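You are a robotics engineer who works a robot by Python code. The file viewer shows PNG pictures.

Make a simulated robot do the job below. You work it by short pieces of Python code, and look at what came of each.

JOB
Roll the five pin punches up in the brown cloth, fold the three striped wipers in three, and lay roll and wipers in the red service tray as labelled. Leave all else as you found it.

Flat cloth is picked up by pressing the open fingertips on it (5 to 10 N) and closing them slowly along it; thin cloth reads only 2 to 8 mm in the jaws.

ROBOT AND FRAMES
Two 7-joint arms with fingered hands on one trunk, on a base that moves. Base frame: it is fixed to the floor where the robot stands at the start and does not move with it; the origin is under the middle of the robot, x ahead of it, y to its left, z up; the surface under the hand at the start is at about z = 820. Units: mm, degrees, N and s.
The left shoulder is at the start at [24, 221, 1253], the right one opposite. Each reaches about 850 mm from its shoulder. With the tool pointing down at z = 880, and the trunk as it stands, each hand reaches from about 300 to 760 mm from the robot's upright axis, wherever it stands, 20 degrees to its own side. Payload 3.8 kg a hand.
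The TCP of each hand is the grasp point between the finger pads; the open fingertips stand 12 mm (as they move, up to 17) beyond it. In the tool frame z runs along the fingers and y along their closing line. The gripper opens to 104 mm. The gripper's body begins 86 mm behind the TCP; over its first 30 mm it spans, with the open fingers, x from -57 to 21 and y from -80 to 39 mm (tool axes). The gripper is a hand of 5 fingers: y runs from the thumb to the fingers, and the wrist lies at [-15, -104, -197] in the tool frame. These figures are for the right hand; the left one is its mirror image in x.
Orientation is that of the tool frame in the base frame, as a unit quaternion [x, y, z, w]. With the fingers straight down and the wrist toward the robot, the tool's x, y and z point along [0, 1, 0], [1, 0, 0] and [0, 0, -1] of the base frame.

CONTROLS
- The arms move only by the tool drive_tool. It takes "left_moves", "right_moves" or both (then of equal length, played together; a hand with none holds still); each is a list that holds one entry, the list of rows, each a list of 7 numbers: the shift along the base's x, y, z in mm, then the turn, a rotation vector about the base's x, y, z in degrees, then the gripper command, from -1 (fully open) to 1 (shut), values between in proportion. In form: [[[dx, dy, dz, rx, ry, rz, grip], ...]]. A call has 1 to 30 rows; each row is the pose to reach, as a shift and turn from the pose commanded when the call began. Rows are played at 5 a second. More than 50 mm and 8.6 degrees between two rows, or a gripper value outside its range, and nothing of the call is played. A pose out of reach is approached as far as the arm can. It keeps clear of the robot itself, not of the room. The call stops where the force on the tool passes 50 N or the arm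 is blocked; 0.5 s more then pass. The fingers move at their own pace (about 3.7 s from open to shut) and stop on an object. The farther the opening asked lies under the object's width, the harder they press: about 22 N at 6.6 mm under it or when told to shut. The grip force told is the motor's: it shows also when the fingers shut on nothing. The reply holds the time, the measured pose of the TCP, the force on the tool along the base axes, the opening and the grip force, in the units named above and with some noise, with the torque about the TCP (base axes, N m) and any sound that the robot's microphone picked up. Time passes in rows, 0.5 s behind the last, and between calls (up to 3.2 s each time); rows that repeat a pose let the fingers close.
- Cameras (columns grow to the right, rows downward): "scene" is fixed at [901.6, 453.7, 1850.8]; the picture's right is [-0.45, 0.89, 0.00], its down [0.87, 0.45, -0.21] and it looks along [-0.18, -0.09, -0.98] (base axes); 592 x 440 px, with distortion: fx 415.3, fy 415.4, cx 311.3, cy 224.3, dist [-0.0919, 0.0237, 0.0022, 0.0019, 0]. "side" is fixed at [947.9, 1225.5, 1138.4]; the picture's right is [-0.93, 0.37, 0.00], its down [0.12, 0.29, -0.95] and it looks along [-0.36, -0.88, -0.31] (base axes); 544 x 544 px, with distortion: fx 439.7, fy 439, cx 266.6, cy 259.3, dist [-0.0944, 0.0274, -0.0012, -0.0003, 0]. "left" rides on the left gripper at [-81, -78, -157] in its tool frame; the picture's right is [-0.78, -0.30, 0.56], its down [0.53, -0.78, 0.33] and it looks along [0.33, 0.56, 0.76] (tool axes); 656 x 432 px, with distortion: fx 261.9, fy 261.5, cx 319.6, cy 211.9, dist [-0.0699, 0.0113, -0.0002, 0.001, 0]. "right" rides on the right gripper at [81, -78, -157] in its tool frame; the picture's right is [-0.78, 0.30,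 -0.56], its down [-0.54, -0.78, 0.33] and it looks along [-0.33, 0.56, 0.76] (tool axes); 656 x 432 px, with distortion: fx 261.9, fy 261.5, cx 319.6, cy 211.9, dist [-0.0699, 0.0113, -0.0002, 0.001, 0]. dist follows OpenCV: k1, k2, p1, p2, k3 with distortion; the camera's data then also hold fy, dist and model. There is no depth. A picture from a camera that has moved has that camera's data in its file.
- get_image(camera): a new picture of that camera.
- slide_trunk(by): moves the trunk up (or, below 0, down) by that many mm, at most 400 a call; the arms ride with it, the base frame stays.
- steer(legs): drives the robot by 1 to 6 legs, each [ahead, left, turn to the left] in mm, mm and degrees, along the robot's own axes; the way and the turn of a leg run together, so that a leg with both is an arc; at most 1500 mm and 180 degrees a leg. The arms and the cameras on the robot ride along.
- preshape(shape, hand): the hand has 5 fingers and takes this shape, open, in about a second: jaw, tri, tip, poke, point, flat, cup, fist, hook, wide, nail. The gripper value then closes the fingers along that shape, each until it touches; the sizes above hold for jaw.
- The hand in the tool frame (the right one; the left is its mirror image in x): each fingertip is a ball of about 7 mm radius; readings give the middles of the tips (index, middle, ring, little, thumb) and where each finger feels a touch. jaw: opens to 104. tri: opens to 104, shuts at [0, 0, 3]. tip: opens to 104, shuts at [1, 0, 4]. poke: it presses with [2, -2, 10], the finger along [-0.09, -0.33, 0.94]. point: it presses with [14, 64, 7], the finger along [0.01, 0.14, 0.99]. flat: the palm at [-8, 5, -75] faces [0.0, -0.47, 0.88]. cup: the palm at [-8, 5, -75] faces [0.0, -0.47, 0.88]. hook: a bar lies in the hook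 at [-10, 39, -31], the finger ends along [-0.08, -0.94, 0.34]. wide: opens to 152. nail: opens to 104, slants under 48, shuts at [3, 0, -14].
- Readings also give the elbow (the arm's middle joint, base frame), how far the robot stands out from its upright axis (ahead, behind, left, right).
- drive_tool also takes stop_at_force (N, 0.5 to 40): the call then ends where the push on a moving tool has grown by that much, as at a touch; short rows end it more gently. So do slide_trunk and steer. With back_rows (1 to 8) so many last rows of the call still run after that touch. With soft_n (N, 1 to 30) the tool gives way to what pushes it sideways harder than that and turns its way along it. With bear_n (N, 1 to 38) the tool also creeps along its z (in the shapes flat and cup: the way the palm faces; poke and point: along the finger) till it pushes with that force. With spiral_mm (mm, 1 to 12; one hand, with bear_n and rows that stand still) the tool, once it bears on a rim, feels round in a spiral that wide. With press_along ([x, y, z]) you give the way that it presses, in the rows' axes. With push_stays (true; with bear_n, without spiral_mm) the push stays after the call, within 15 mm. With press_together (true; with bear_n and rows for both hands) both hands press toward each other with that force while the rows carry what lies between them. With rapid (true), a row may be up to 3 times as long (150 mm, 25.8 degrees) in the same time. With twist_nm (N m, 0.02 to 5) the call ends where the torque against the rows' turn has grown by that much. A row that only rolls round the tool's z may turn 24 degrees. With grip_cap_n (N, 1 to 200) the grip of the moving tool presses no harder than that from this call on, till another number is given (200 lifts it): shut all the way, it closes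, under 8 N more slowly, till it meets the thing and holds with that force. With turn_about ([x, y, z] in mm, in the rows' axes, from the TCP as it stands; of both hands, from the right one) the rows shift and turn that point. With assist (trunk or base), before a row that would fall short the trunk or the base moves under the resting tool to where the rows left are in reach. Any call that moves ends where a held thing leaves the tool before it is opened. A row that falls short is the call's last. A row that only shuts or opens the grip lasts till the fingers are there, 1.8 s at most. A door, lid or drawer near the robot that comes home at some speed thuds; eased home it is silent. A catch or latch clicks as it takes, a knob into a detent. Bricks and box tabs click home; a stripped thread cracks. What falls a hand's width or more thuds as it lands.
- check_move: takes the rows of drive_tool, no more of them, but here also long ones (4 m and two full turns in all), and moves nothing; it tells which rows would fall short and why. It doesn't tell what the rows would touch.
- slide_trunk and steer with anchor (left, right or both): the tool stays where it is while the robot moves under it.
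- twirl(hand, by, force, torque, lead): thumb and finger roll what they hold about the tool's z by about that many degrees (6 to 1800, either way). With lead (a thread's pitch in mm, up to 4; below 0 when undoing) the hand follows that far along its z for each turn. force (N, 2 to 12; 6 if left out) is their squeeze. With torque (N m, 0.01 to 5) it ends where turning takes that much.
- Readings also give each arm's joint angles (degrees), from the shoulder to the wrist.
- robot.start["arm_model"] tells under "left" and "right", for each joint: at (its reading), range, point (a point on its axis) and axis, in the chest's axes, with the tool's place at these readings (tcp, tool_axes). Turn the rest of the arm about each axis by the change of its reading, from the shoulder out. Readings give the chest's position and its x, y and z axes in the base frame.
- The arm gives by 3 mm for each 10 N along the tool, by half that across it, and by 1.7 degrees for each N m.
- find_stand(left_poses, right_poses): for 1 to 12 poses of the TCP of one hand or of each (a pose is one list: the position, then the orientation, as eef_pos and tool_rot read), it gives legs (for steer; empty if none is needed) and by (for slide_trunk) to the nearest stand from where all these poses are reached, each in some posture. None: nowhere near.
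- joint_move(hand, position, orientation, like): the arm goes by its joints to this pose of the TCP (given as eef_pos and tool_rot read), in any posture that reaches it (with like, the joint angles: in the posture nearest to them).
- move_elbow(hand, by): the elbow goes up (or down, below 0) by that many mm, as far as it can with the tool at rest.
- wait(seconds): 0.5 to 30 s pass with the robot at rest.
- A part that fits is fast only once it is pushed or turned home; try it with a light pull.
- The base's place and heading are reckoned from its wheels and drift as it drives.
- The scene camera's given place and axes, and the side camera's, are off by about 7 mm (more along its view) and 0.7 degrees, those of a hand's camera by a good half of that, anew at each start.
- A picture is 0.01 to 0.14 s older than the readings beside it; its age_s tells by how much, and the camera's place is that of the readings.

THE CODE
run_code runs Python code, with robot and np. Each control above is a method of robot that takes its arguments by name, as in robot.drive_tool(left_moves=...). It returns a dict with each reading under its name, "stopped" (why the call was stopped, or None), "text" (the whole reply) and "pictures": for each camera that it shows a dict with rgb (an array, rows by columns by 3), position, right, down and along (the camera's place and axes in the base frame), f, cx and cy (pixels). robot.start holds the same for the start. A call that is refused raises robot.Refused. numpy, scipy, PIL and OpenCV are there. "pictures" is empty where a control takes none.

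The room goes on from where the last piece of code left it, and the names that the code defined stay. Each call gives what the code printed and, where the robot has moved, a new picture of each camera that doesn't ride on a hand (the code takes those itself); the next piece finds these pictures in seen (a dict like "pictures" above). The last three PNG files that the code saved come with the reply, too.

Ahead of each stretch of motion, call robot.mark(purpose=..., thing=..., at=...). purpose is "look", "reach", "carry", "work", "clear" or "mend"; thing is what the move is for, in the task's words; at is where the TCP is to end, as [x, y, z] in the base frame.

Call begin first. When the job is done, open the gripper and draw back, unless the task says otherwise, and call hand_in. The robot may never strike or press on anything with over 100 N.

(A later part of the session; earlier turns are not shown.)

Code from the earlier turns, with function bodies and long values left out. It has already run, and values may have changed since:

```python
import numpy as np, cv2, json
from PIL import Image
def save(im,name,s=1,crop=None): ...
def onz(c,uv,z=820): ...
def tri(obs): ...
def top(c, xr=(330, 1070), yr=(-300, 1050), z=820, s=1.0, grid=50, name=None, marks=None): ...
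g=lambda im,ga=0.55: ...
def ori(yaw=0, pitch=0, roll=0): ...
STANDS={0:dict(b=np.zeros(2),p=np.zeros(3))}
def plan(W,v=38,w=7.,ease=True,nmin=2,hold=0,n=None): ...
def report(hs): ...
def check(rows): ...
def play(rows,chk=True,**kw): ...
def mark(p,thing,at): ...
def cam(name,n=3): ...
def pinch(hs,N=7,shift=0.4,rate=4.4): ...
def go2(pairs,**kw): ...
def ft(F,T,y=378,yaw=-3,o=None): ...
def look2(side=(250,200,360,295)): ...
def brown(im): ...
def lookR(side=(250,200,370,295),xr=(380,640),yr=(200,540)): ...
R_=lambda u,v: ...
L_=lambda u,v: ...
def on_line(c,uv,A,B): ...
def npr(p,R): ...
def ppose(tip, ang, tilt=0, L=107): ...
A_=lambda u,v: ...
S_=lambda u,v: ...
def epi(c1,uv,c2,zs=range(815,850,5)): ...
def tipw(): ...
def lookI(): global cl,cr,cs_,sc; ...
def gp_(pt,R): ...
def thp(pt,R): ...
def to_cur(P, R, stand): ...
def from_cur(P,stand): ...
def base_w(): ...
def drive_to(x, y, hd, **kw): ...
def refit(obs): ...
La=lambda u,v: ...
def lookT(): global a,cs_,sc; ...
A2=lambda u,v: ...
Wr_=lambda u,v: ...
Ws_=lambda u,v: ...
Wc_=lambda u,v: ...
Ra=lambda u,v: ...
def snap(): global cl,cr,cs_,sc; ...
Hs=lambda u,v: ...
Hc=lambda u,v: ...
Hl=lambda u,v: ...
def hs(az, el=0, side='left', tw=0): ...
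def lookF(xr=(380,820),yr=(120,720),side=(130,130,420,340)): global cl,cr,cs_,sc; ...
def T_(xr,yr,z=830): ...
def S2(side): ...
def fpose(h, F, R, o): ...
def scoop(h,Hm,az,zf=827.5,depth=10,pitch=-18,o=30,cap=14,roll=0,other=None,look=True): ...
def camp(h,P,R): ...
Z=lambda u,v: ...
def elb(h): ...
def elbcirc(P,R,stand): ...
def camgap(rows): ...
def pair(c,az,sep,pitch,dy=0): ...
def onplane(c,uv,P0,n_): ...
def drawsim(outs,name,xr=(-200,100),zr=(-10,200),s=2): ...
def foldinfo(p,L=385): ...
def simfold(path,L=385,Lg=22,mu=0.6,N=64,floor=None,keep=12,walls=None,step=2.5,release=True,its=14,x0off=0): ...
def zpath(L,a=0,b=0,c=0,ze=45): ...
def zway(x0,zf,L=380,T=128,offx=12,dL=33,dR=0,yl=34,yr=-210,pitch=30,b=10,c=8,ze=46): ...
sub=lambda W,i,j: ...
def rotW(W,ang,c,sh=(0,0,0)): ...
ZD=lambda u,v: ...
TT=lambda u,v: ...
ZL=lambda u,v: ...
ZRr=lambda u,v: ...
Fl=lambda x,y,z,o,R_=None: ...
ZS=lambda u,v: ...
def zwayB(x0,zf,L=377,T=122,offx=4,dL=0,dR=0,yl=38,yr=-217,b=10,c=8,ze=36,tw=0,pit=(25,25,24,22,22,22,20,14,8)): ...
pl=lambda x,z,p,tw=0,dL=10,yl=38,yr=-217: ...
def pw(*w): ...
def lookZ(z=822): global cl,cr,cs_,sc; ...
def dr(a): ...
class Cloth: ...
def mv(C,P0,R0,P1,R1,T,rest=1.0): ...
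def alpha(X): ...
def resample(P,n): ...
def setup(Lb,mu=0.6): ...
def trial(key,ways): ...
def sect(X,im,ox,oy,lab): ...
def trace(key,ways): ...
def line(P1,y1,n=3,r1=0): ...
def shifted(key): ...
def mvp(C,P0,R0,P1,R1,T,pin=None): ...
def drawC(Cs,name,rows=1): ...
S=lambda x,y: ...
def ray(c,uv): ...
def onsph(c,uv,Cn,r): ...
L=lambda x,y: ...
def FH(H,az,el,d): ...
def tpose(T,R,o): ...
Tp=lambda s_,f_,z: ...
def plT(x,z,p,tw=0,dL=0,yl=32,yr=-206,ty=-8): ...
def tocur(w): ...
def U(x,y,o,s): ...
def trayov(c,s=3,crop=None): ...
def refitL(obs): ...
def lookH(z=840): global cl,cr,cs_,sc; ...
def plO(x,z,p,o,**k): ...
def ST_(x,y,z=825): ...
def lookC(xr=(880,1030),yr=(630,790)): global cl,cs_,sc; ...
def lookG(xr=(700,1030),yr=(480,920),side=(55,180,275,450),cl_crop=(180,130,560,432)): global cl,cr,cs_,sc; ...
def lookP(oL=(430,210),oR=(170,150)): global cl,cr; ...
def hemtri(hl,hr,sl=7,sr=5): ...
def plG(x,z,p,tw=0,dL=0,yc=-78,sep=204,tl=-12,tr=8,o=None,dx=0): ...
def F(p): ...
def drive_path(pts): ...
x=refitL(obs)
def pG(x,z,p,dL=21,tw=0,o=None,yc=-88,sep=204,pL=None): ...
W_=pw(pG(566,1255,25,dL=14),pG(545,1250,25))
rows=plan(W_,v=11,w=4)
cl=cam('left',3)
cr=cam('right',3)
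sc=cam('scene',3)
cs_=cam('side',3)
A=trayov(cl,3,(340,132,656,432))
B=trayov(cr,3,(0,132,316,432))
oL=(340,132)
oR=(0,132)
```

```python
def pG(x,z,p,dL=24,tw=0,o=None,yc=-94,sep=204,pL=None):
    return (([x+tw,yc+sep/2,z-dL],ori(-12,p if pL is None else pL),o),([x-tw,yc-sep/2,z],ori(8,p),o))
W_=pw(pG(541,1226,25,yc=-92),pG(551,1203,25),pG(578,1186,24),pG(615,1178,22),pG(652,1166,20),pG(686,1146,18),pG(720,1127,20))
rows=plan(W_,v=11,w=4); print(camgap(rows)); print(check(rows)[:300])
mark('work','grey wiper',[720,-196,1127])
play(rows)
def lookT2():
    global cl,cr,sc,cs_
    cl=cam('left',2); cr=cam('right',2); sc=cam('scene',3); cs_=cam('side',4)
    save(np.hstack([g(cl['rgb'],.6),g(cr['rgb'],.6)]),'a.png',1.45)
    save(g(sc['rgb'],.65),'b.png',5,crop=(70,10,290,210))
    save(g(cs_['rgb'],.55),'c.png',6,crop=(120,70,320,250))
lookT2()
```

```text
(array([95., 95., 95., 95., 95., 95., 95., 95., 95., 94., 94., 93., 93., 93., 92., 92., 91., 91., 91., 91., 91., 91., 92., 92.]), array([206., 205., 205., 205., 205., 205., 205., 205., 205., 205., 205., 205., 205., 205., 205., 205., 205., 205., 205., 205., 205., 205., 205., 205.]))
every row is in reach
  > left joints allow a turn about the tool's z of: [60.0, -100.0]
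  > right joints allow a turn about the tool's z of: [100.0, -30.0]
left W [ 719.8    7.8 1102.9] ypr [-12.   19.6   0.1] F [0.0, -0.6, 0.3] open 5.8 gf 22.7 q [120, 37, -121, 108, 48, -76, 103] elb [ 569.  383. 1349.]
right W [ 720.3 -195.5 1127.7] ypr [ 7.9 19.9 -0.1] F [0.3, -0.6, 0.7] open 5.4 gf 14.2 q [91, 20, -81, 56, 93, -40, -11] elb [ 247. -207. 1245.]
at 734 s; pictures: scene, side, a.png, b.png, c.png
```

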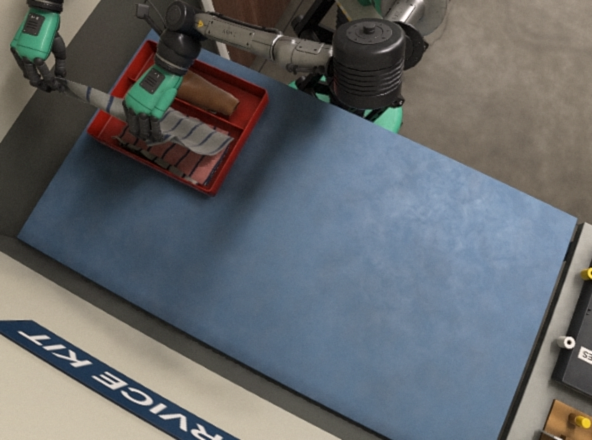

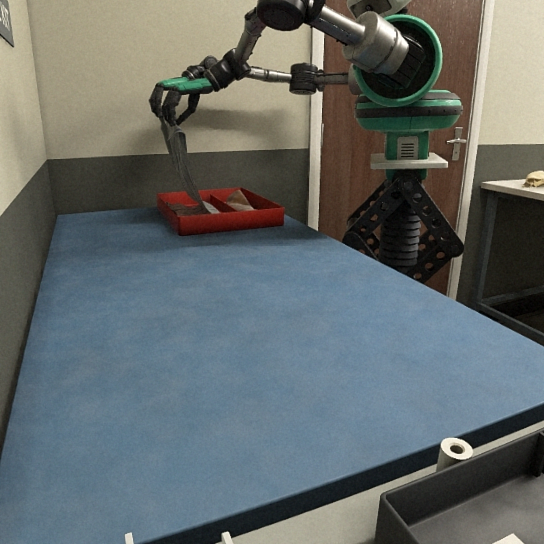

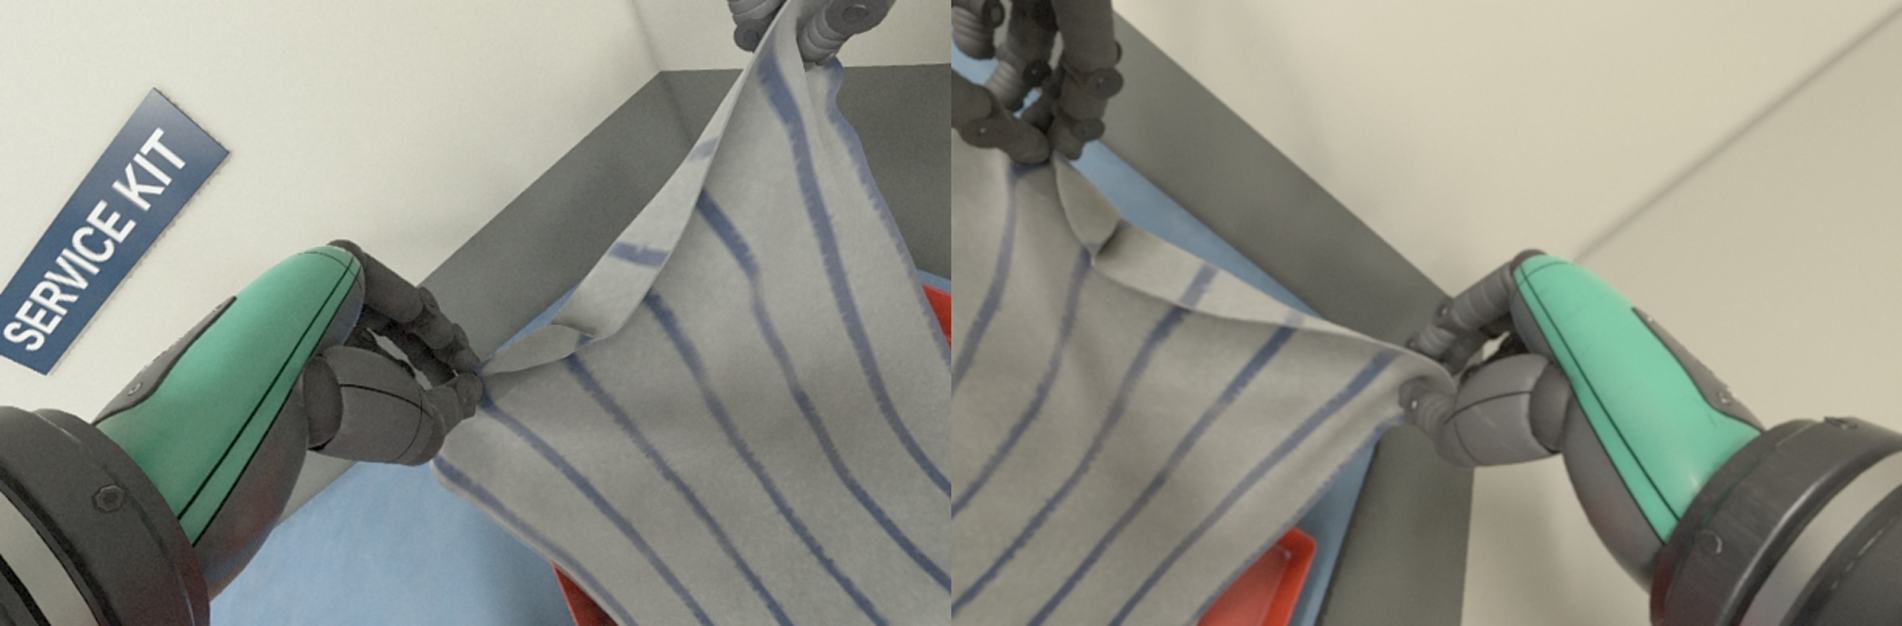

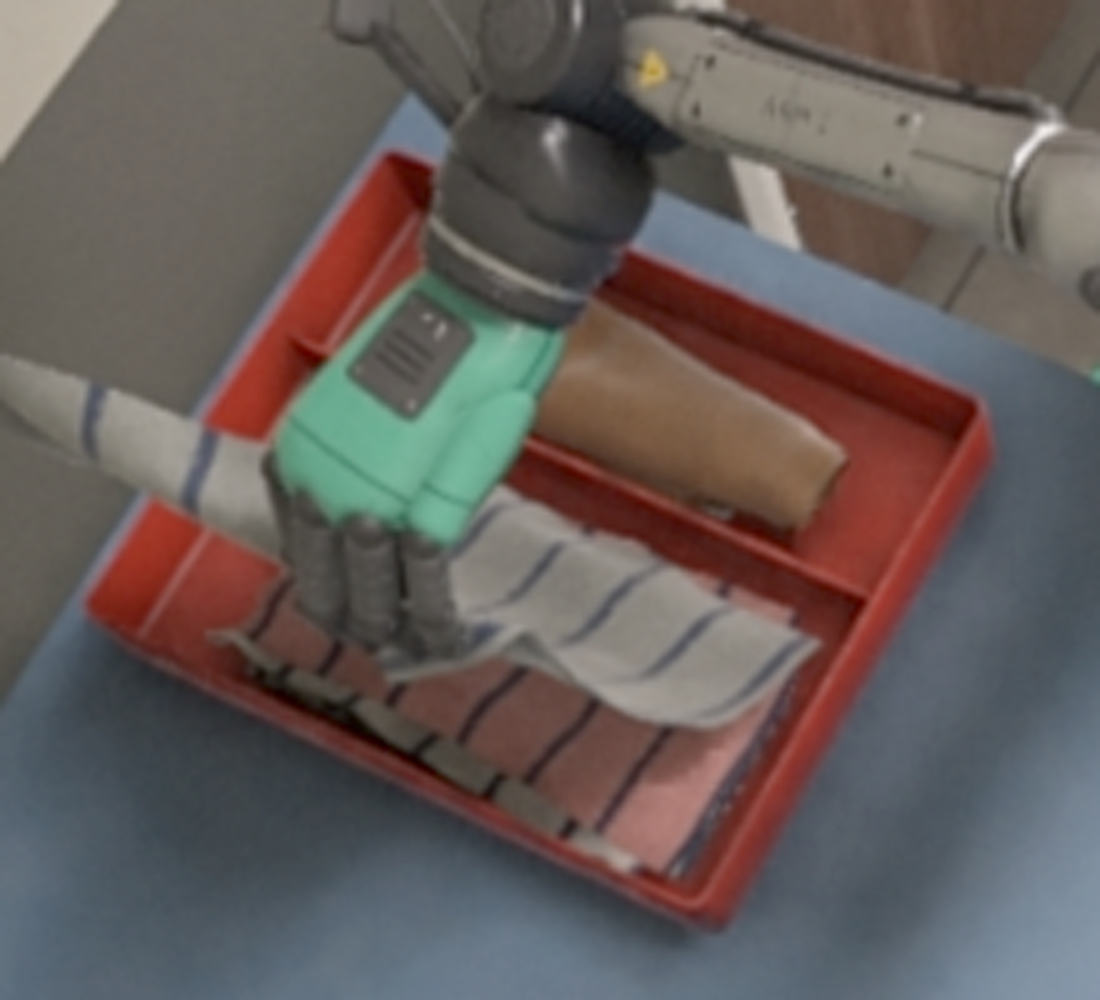

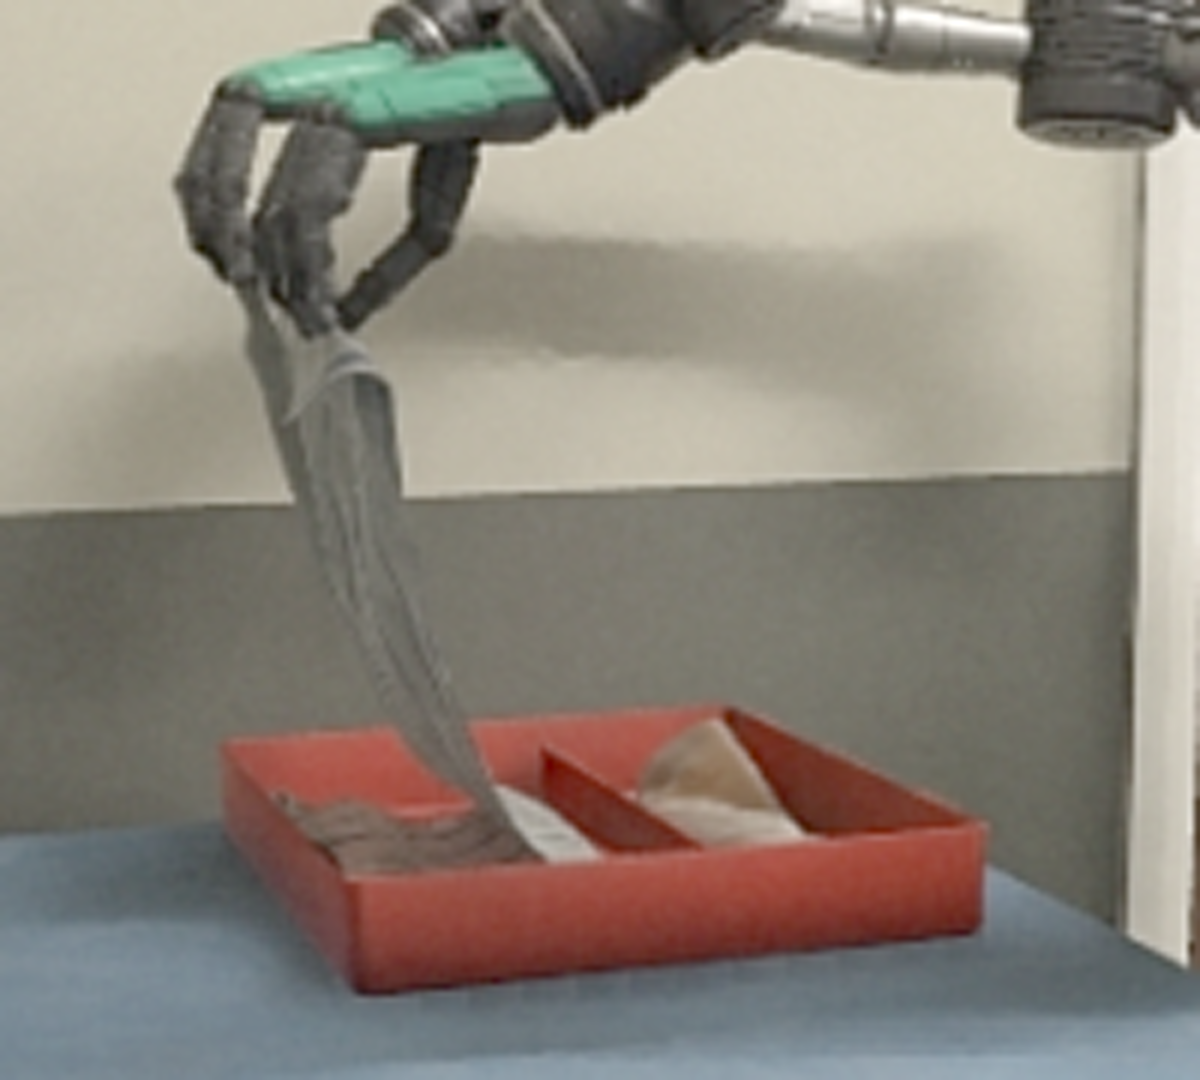

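```python
top(dict(sc,rgb=g(sc['rgb'],.65)),xr=(480,780),yr=(-300,130),z=848,s=3.2,grid=20,name='b.png')
for p in [(818,642),(722,603),(650,567),(585,533),(500,490)]:
    print([np.round(onz(sc,U(*p,(70,10),5),z)) for z in (840,850,860)])
print(tri([(sc,U(500,490,(70,10),5)),(cs_,U(520,795,(120,70),6))]))
```

```text
[array([582.,  70., 840.]), array([585.,  74., 850.]), array([588.,  78., 860.])]
[array([585.,  13., 840.]), array([588.,  18., 850.]), array([591.,  22., 860.])]
[array([583., -32., 840.]), array([586., -27., 850.]), array([590., -22., 860.])]
[array([581., -74., 840.]), array([584., -68., 850.]), array([587., -63., 860.])]
[array([ 579., -129.,  840.]), array([ 582., -123.,  850.]), array([ 585., -118.,  860.])]
(array([ 598. , -117.6,  861.8]), [array([-2.7,  3.6]), array([ 3.7, -0.8])])
at 734 s; pictures: b.png
```

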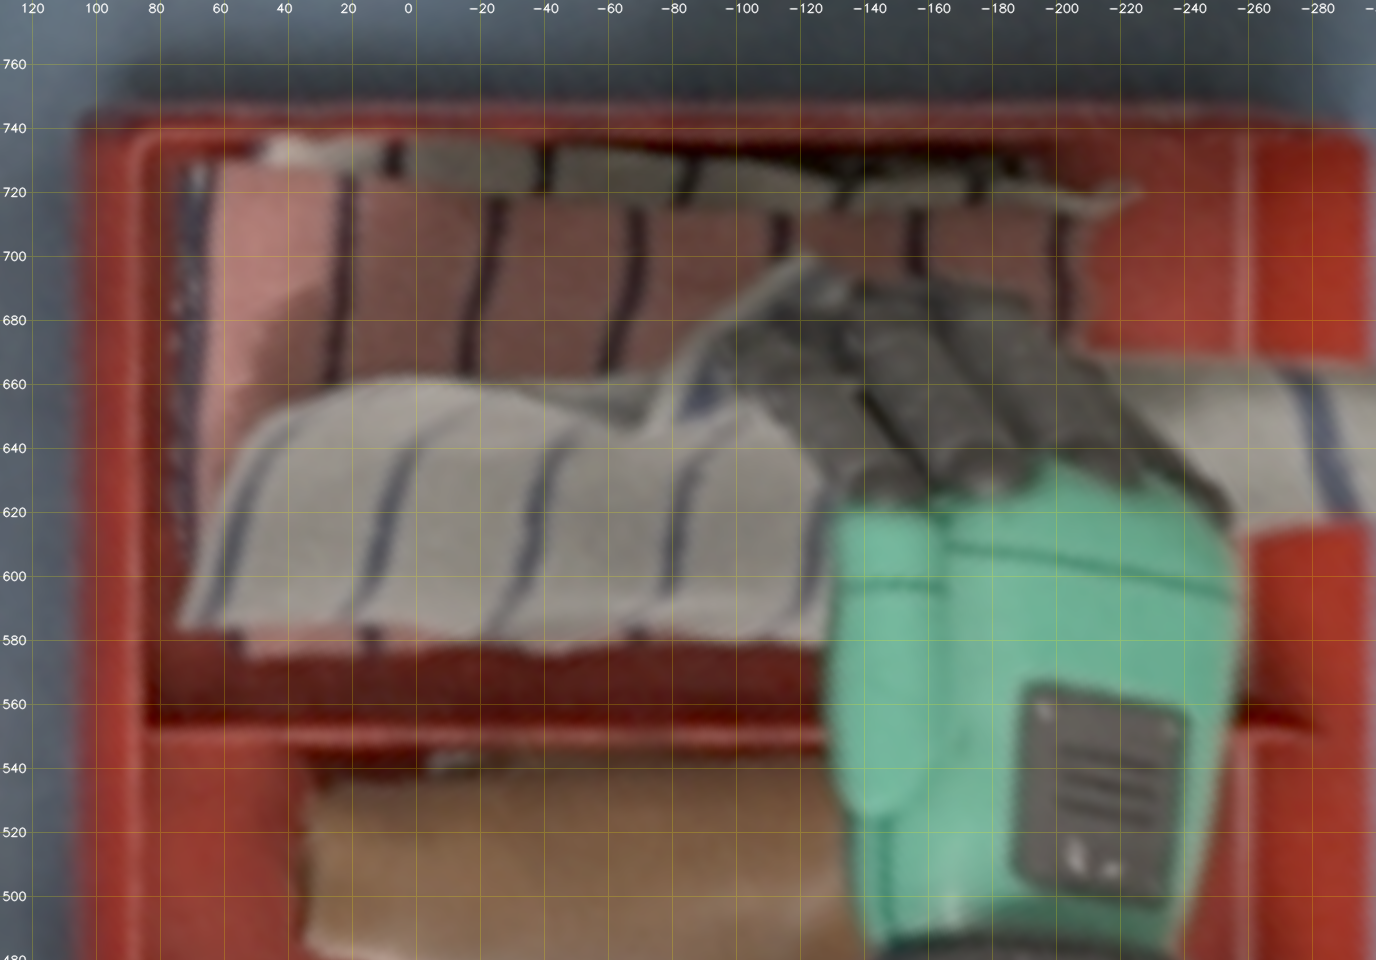

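```python
W_=pw(pG(738,1103,23,yc=-92),pG(741,1086,24,yc=-90),pG(722,1087,22,yc=-89),pG(700,1089,19,yc=-88),pG(668,1060,15,yc=-87),pG(633,1027,13,yc=-86),pG(606,1000,12,yc=-86))
rows=plan(W_,v=11,w=4); print(camgap(rows)); print(check(rows)[:300])
mark('work','grey wiper',[606,-188,1000])
play(rows)
lookT2()
```

```text
(array([91., 92., 93., 94., 95., 94., 93., 92., 91., 91., 90., 89., 88., 88., 88., 87., 87., 87., 86., 86., 86., 86.]), array([205., 205., 205., 205., 205., 205., 205., 205., 205., 205., 205., 205., 205., 205., 205., 205., 205., 205., 205., 205., 205., 205.]))
every row is in reach
  > left joints allow a turn about the tool's z of: [70.0, -70.0]
  > right joints allow a turn about the tool's z of: [150.0, -80.0]
left W [605.5  16.2 976.2] ypr [-12.2  12.2  -0.1] F [-0.2, -0.3, 0.3] open 5.4 gf 22.2 q [108, 31, -123, 118, 43, -83, 122] elb [ 579.  341. 1301.]
right W [ 605.5 -187.6 1000. ] ypr [ 7.9 12.   0.5] F [0.5, -0.8, 0.6] open 5.4 gf 13.8 q [85, 40, -92, 86, 80, -34, 6] elb [ 158. -261. 1215.]
at 740 s; pictures: scene, side, a.png, b.png, c.png
```

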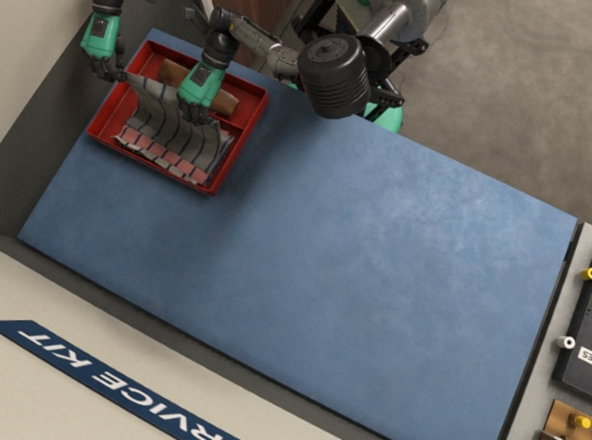

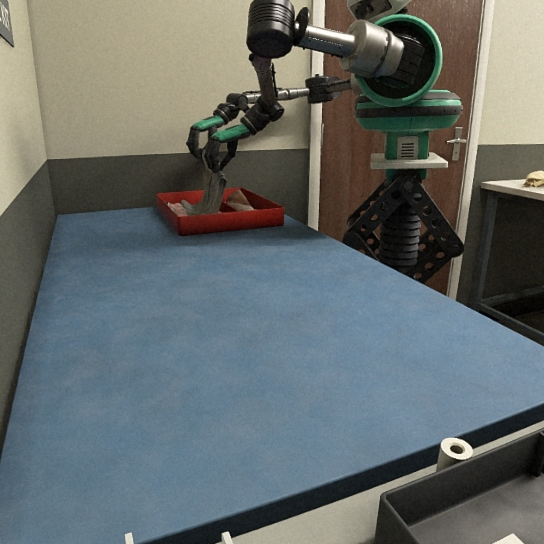

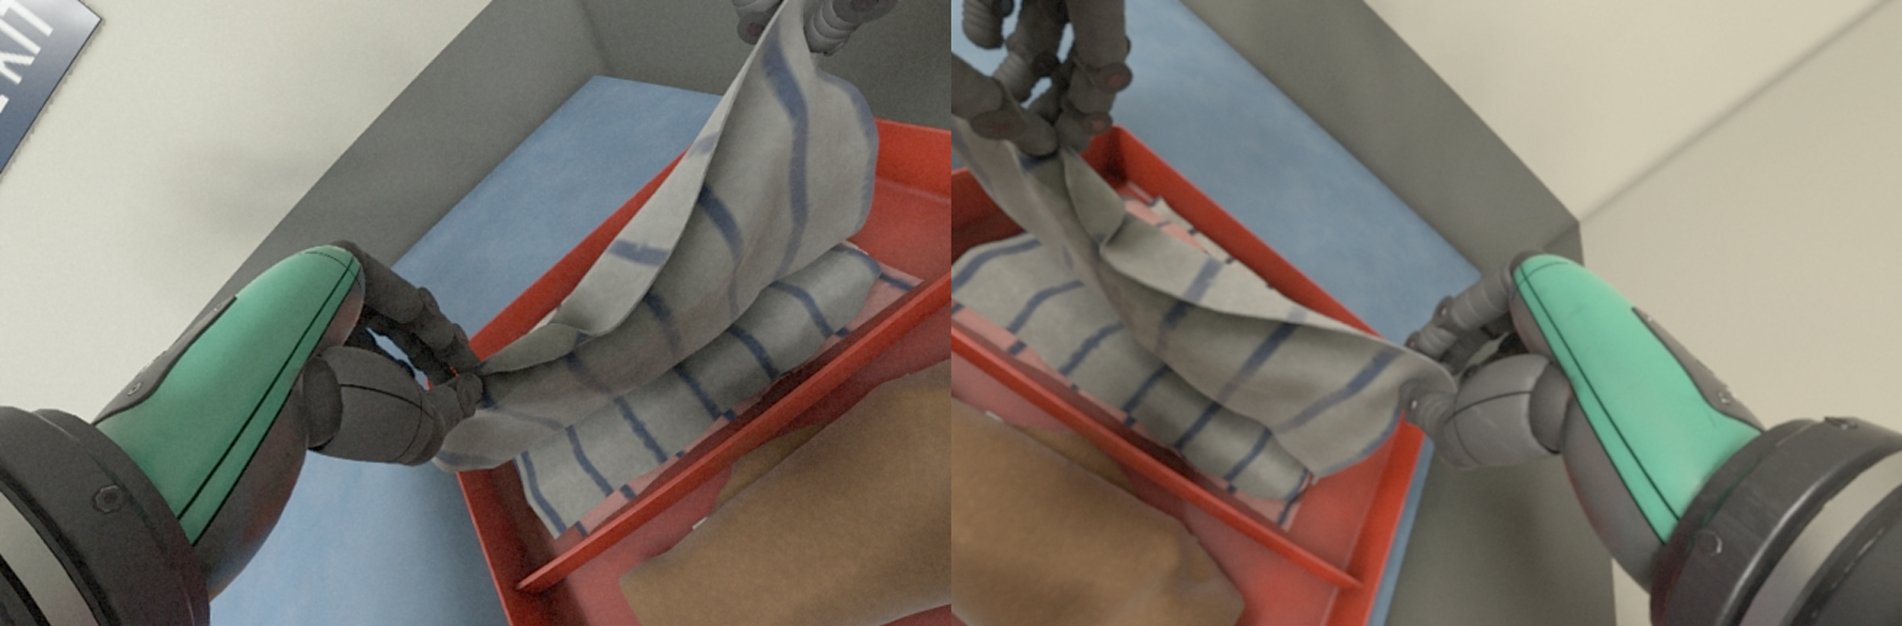

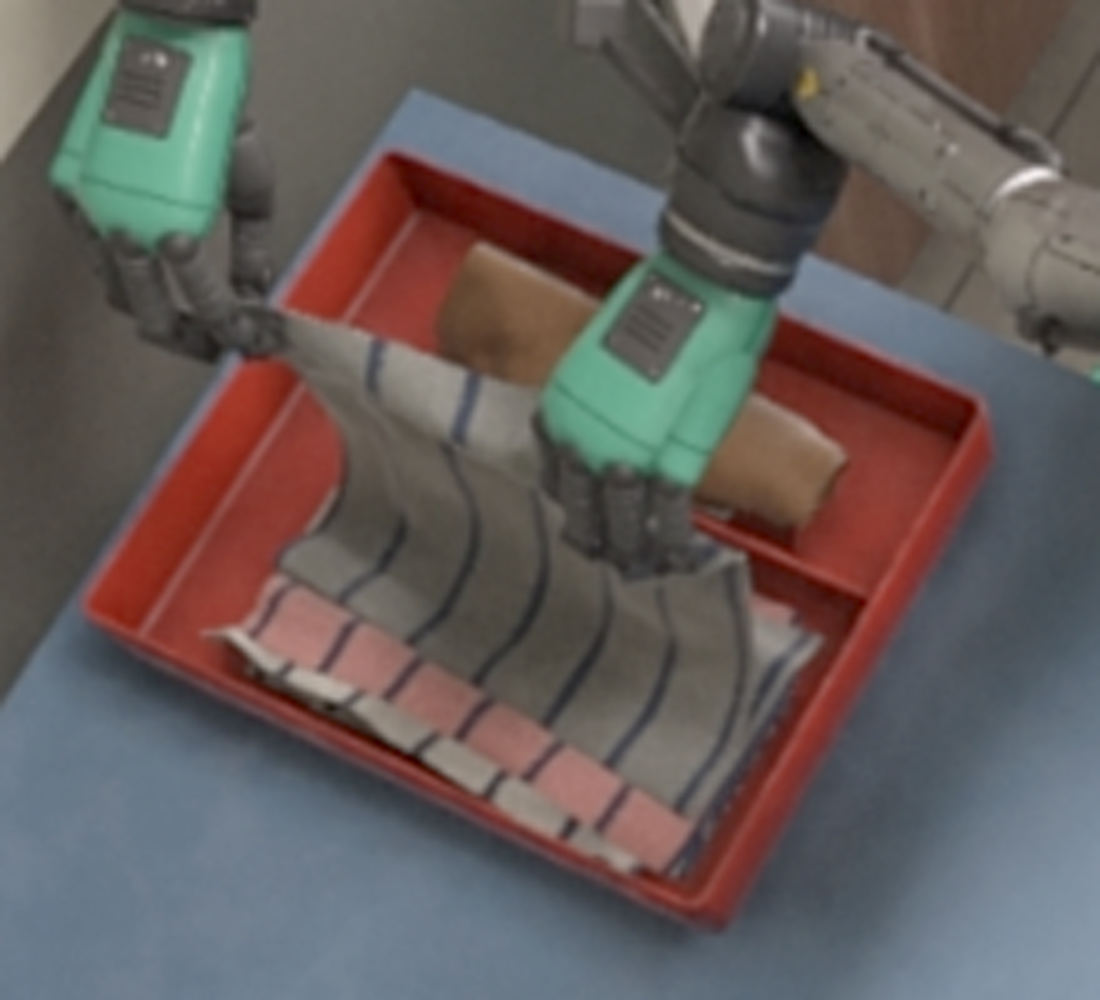

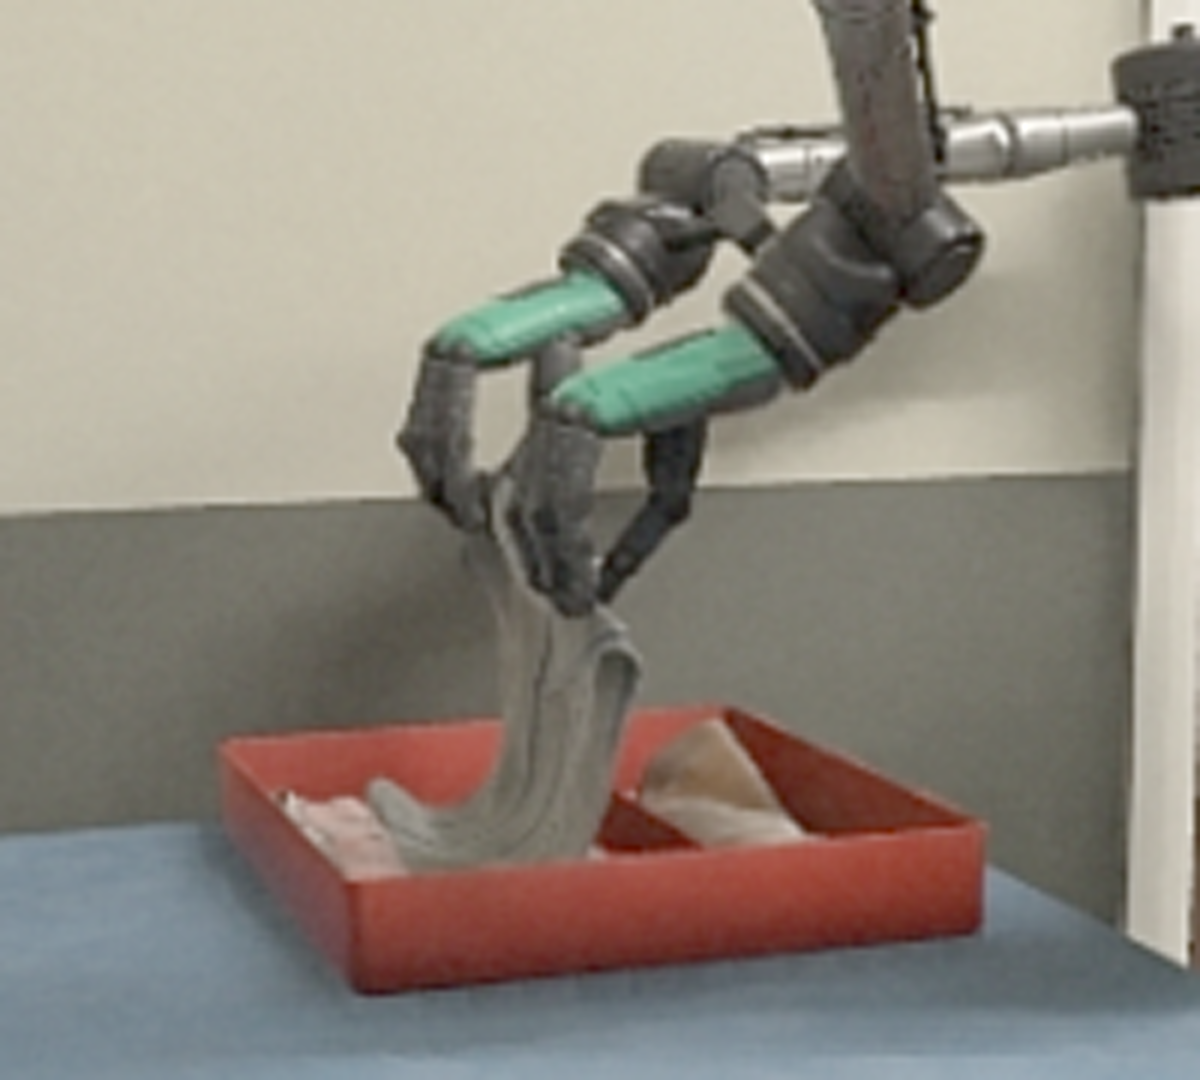

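```python
top(dict(sc,rgb=g(sc['rgb'],.65)),xr=(480,780),yr=(-300,130),z=850,s=3.2,grid=20,name='b.png')
for p in [(278,570),(340,603),(412,643),(478,684),(547,724),(612,764),(680,808),(697,820)]:
    print([np.round(onz(sc,U(*p,(70,10),5),z)) for z in (840,850,860)])
print(tri([(sc,U(280,562,(70,10),5)),(cs_,U(368,790,(120,70),6))]))
save(g(cl['rgb'],.7),'a.png',4,crop=(280,20,656,420)); save(g(cr['rgb'],.7),'c.png',4,crop=(0,20,376,420))
```

```text
[array([ 671., -215.,  840.]), array([ 673., -209.,  850.]), array([ 676., -202.,  860.])]
[array([ 673., -174.,  840.]), array([ 675., -167.,  850.]), array([ 677., -161.,  860.])]
[array([ 676., -126.,  840.]), array([ 678., -120.,  850.]), array([ 680., -114.,  860.])]
[array([681., -81., 840.]), array([683., -76., 850.]), array([685., -70., 860.])]
[array([684., -36., 840.]), array([686., -31., 850.]), array([688., -26., 860.])]
[array([688.,   6., 840.]), array([690.,  11., 850.]), array([692.,  15., 860.])]
[array([694.,  50., 840.]), array([696.,  54., 850.]), array([698.,  58., 860.])]
[array([696.,  61., 840.]), array([698.,  65., 850.]), array([700.,  69., 860.])]
(array([ 671.1, -209.8,  851.1]), [array([-0.4,  0.6]), array([ 0.6, -0.1])])
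at 740 s; pictures: b.png, a.png, c.png
```

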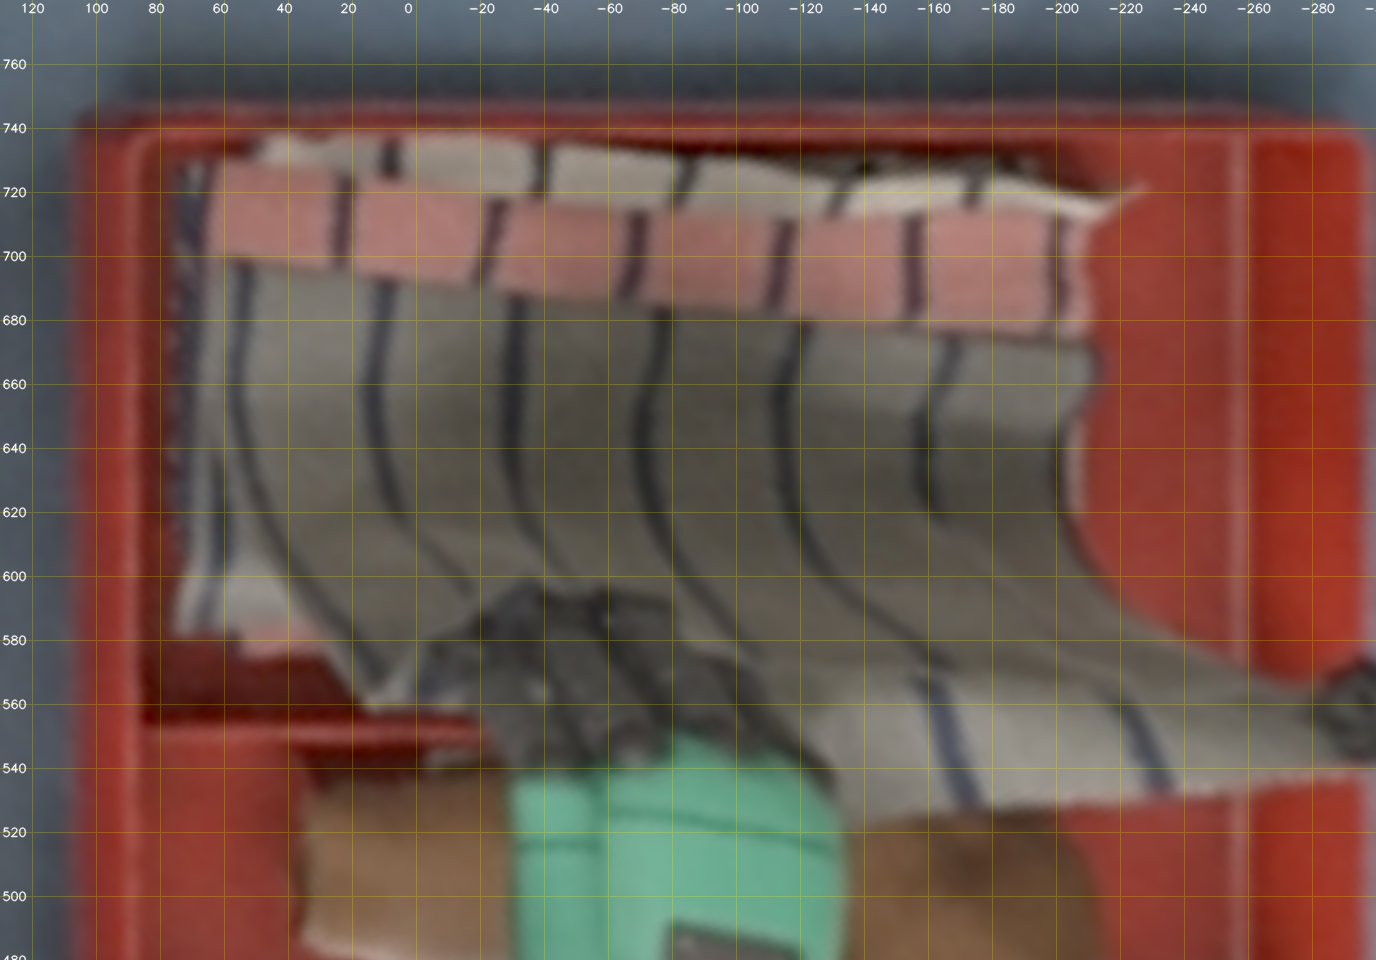

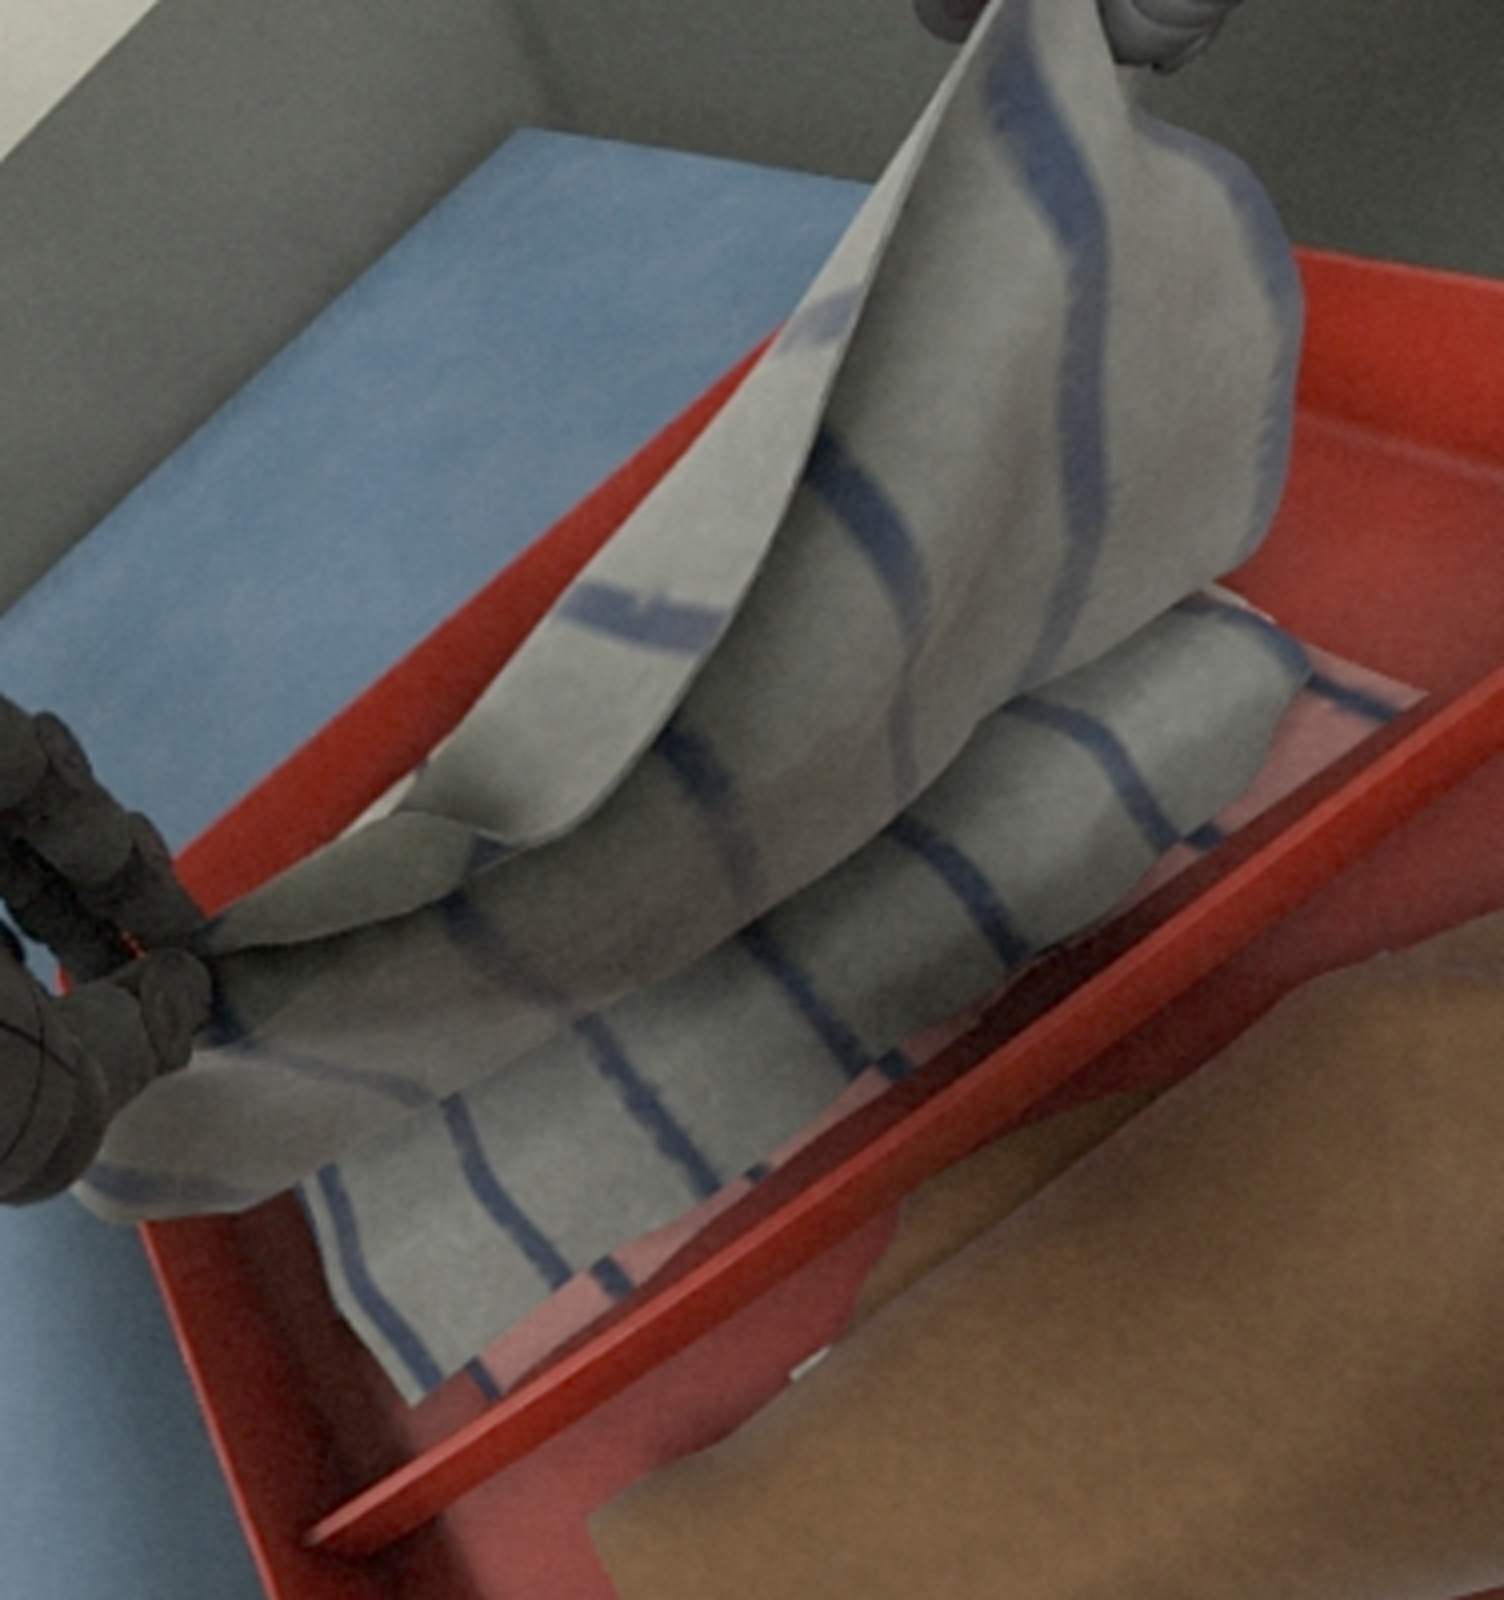

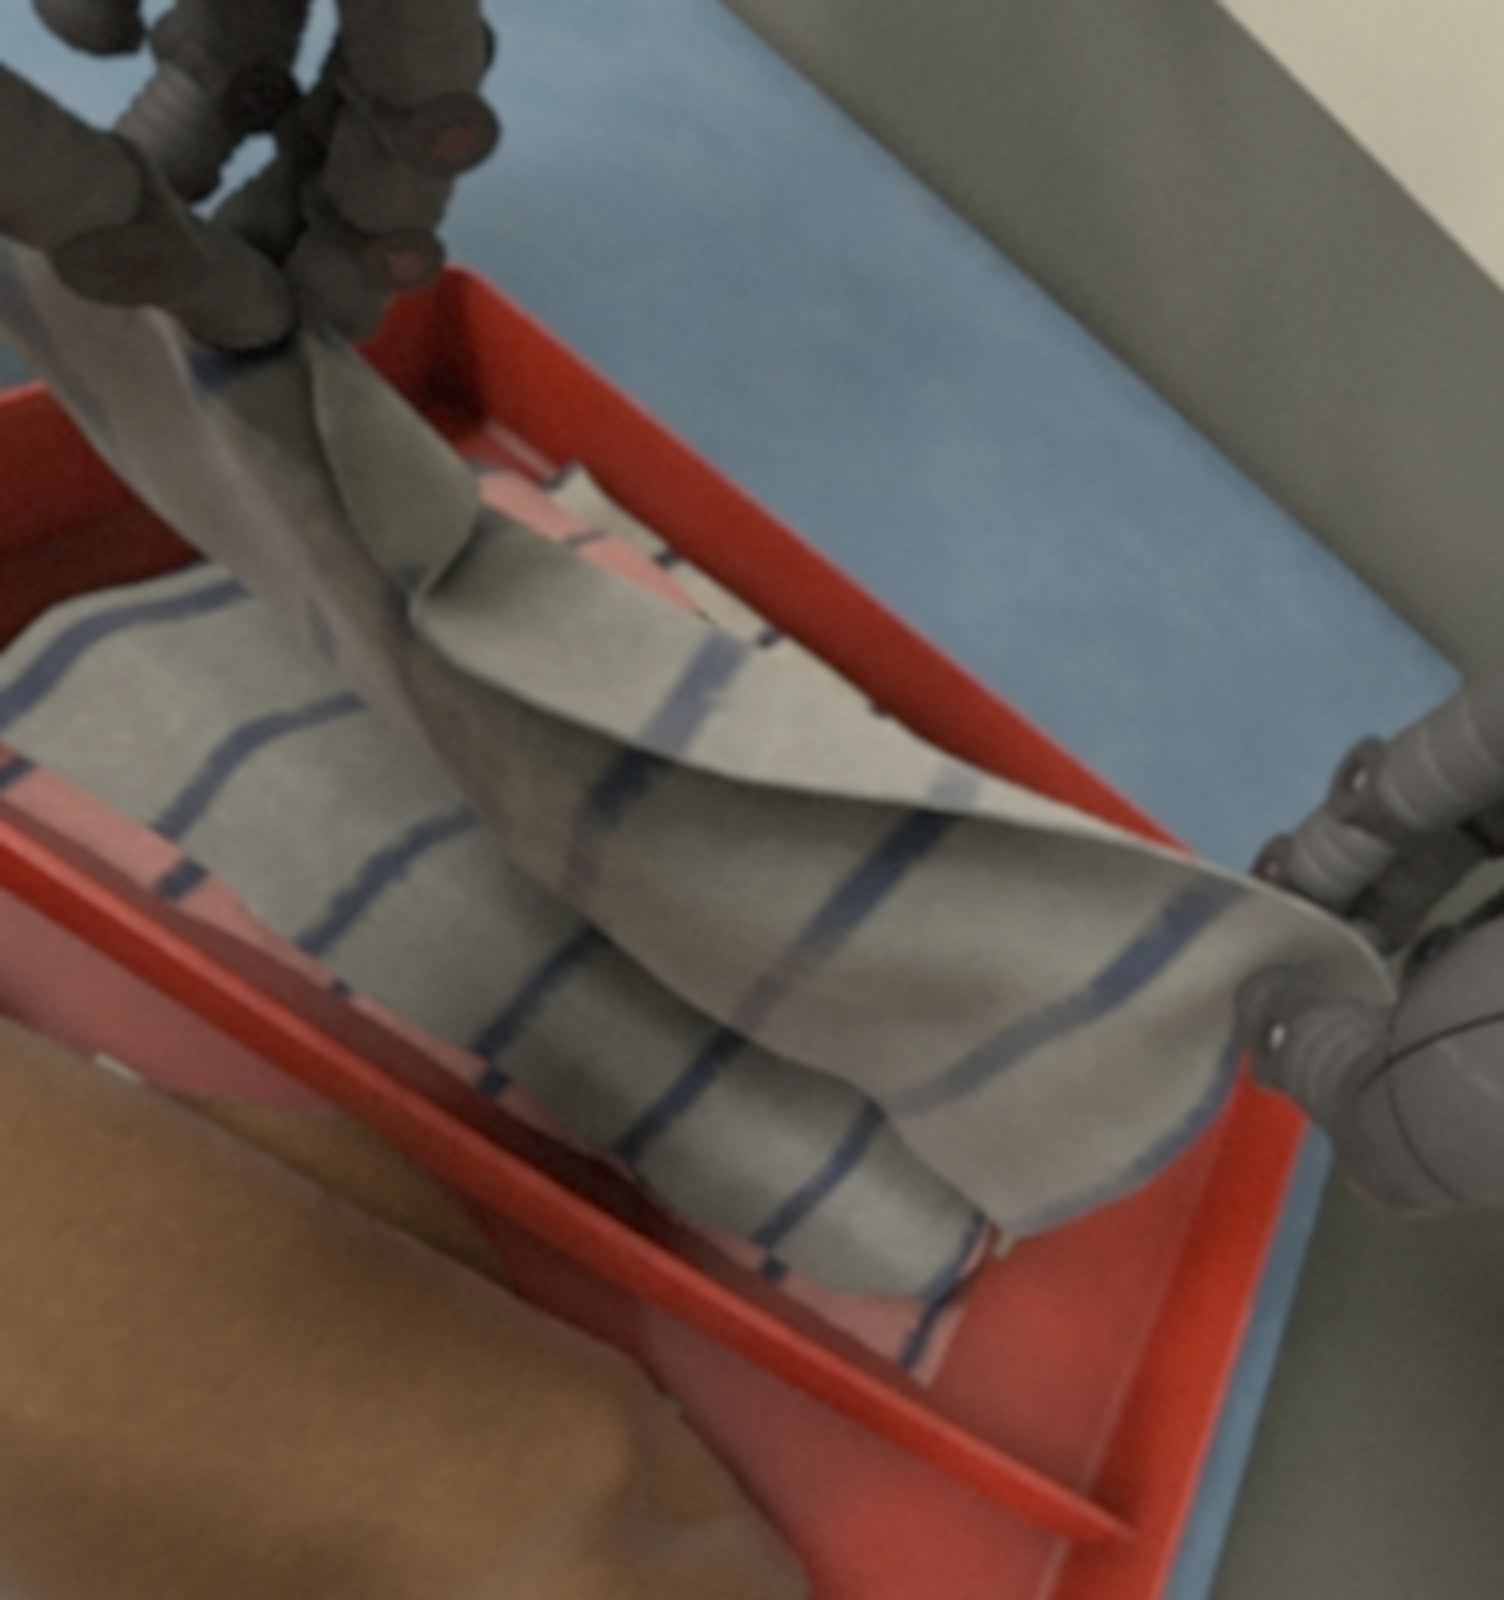

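```python
oL=(280,20); oR=(0,20)
for nm,l_,r_ in [('s1',(562,1283),(165,838)),('s2',(713,1190),(305,950)),('s3',(862,1068),(482,1070)),('s4',(1018,962),(620,1158)),('s5',(1172,845),(762,1245)),('B',(1305,672),(935,1298))]:
    print(nm,tri([(cl,U(*l_,oL,4)),(cr,U(*r_,oR,4))]))
for nm,l_,r_ in [('s0',(435,1385),(0,715)),('s1',(562,1283),(165,838)),('s2',(713,1190),(305,950))]:
    print(nm,tri([(cl,U(*l_,oL,4)),(cr,U(*r_,oR,4))]))
print('pinkcorner',tri([(cl,U(1428,695,oL,4)),(cr,U(922,1385,oR,4))]))
```

```text
s1 (array([581. ,  21.5, 808. ]), [array([-0.5, -0.5]), array([-0.5,  0.5])])
s2 (array([573.4, -26.1, 822.7]), [array([-0.8, -0.7]), array([-0.7,  0.9])])
s3 (array([577.9, -73.9, 809. ]), [array([0.4, 0.3]), array([ 0.3, -0.4])])
s4 (array([ 574. , -116.1,  818. ]), [array([-1.1, -0.8]), array([-0.6,  1. ])])
s5 (array([ 574.2, -159.9,  816.3]), [array([-1.8, -1.1]), array([-0.8,  1.4])])
B (array([ 583.5, -208.3,  823. ]), [array([-2.4, -1.2]), array([-0.9,  1.8])])
s0 (array([580. ,  66.4, 811. ]), [array([-1.7, -2.2]), array([-2.6,  2.2])])
s1 (array([581. ,  21.5, 808. ]), [array([-0.5, -0.5]), array([-0.5,  0.5])])
s2 (array([573.4, -26.1, 822.7]), [array([-0.8, -0.7]), array([-0.7,  0.9])])
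pinkcorner (array([ 564.7, -218. ,  817.7]), [array([-1.7, -0.8]), array([-0.6,  1.2])])
at 740 s; pictures: none, as the robot has not moved
```

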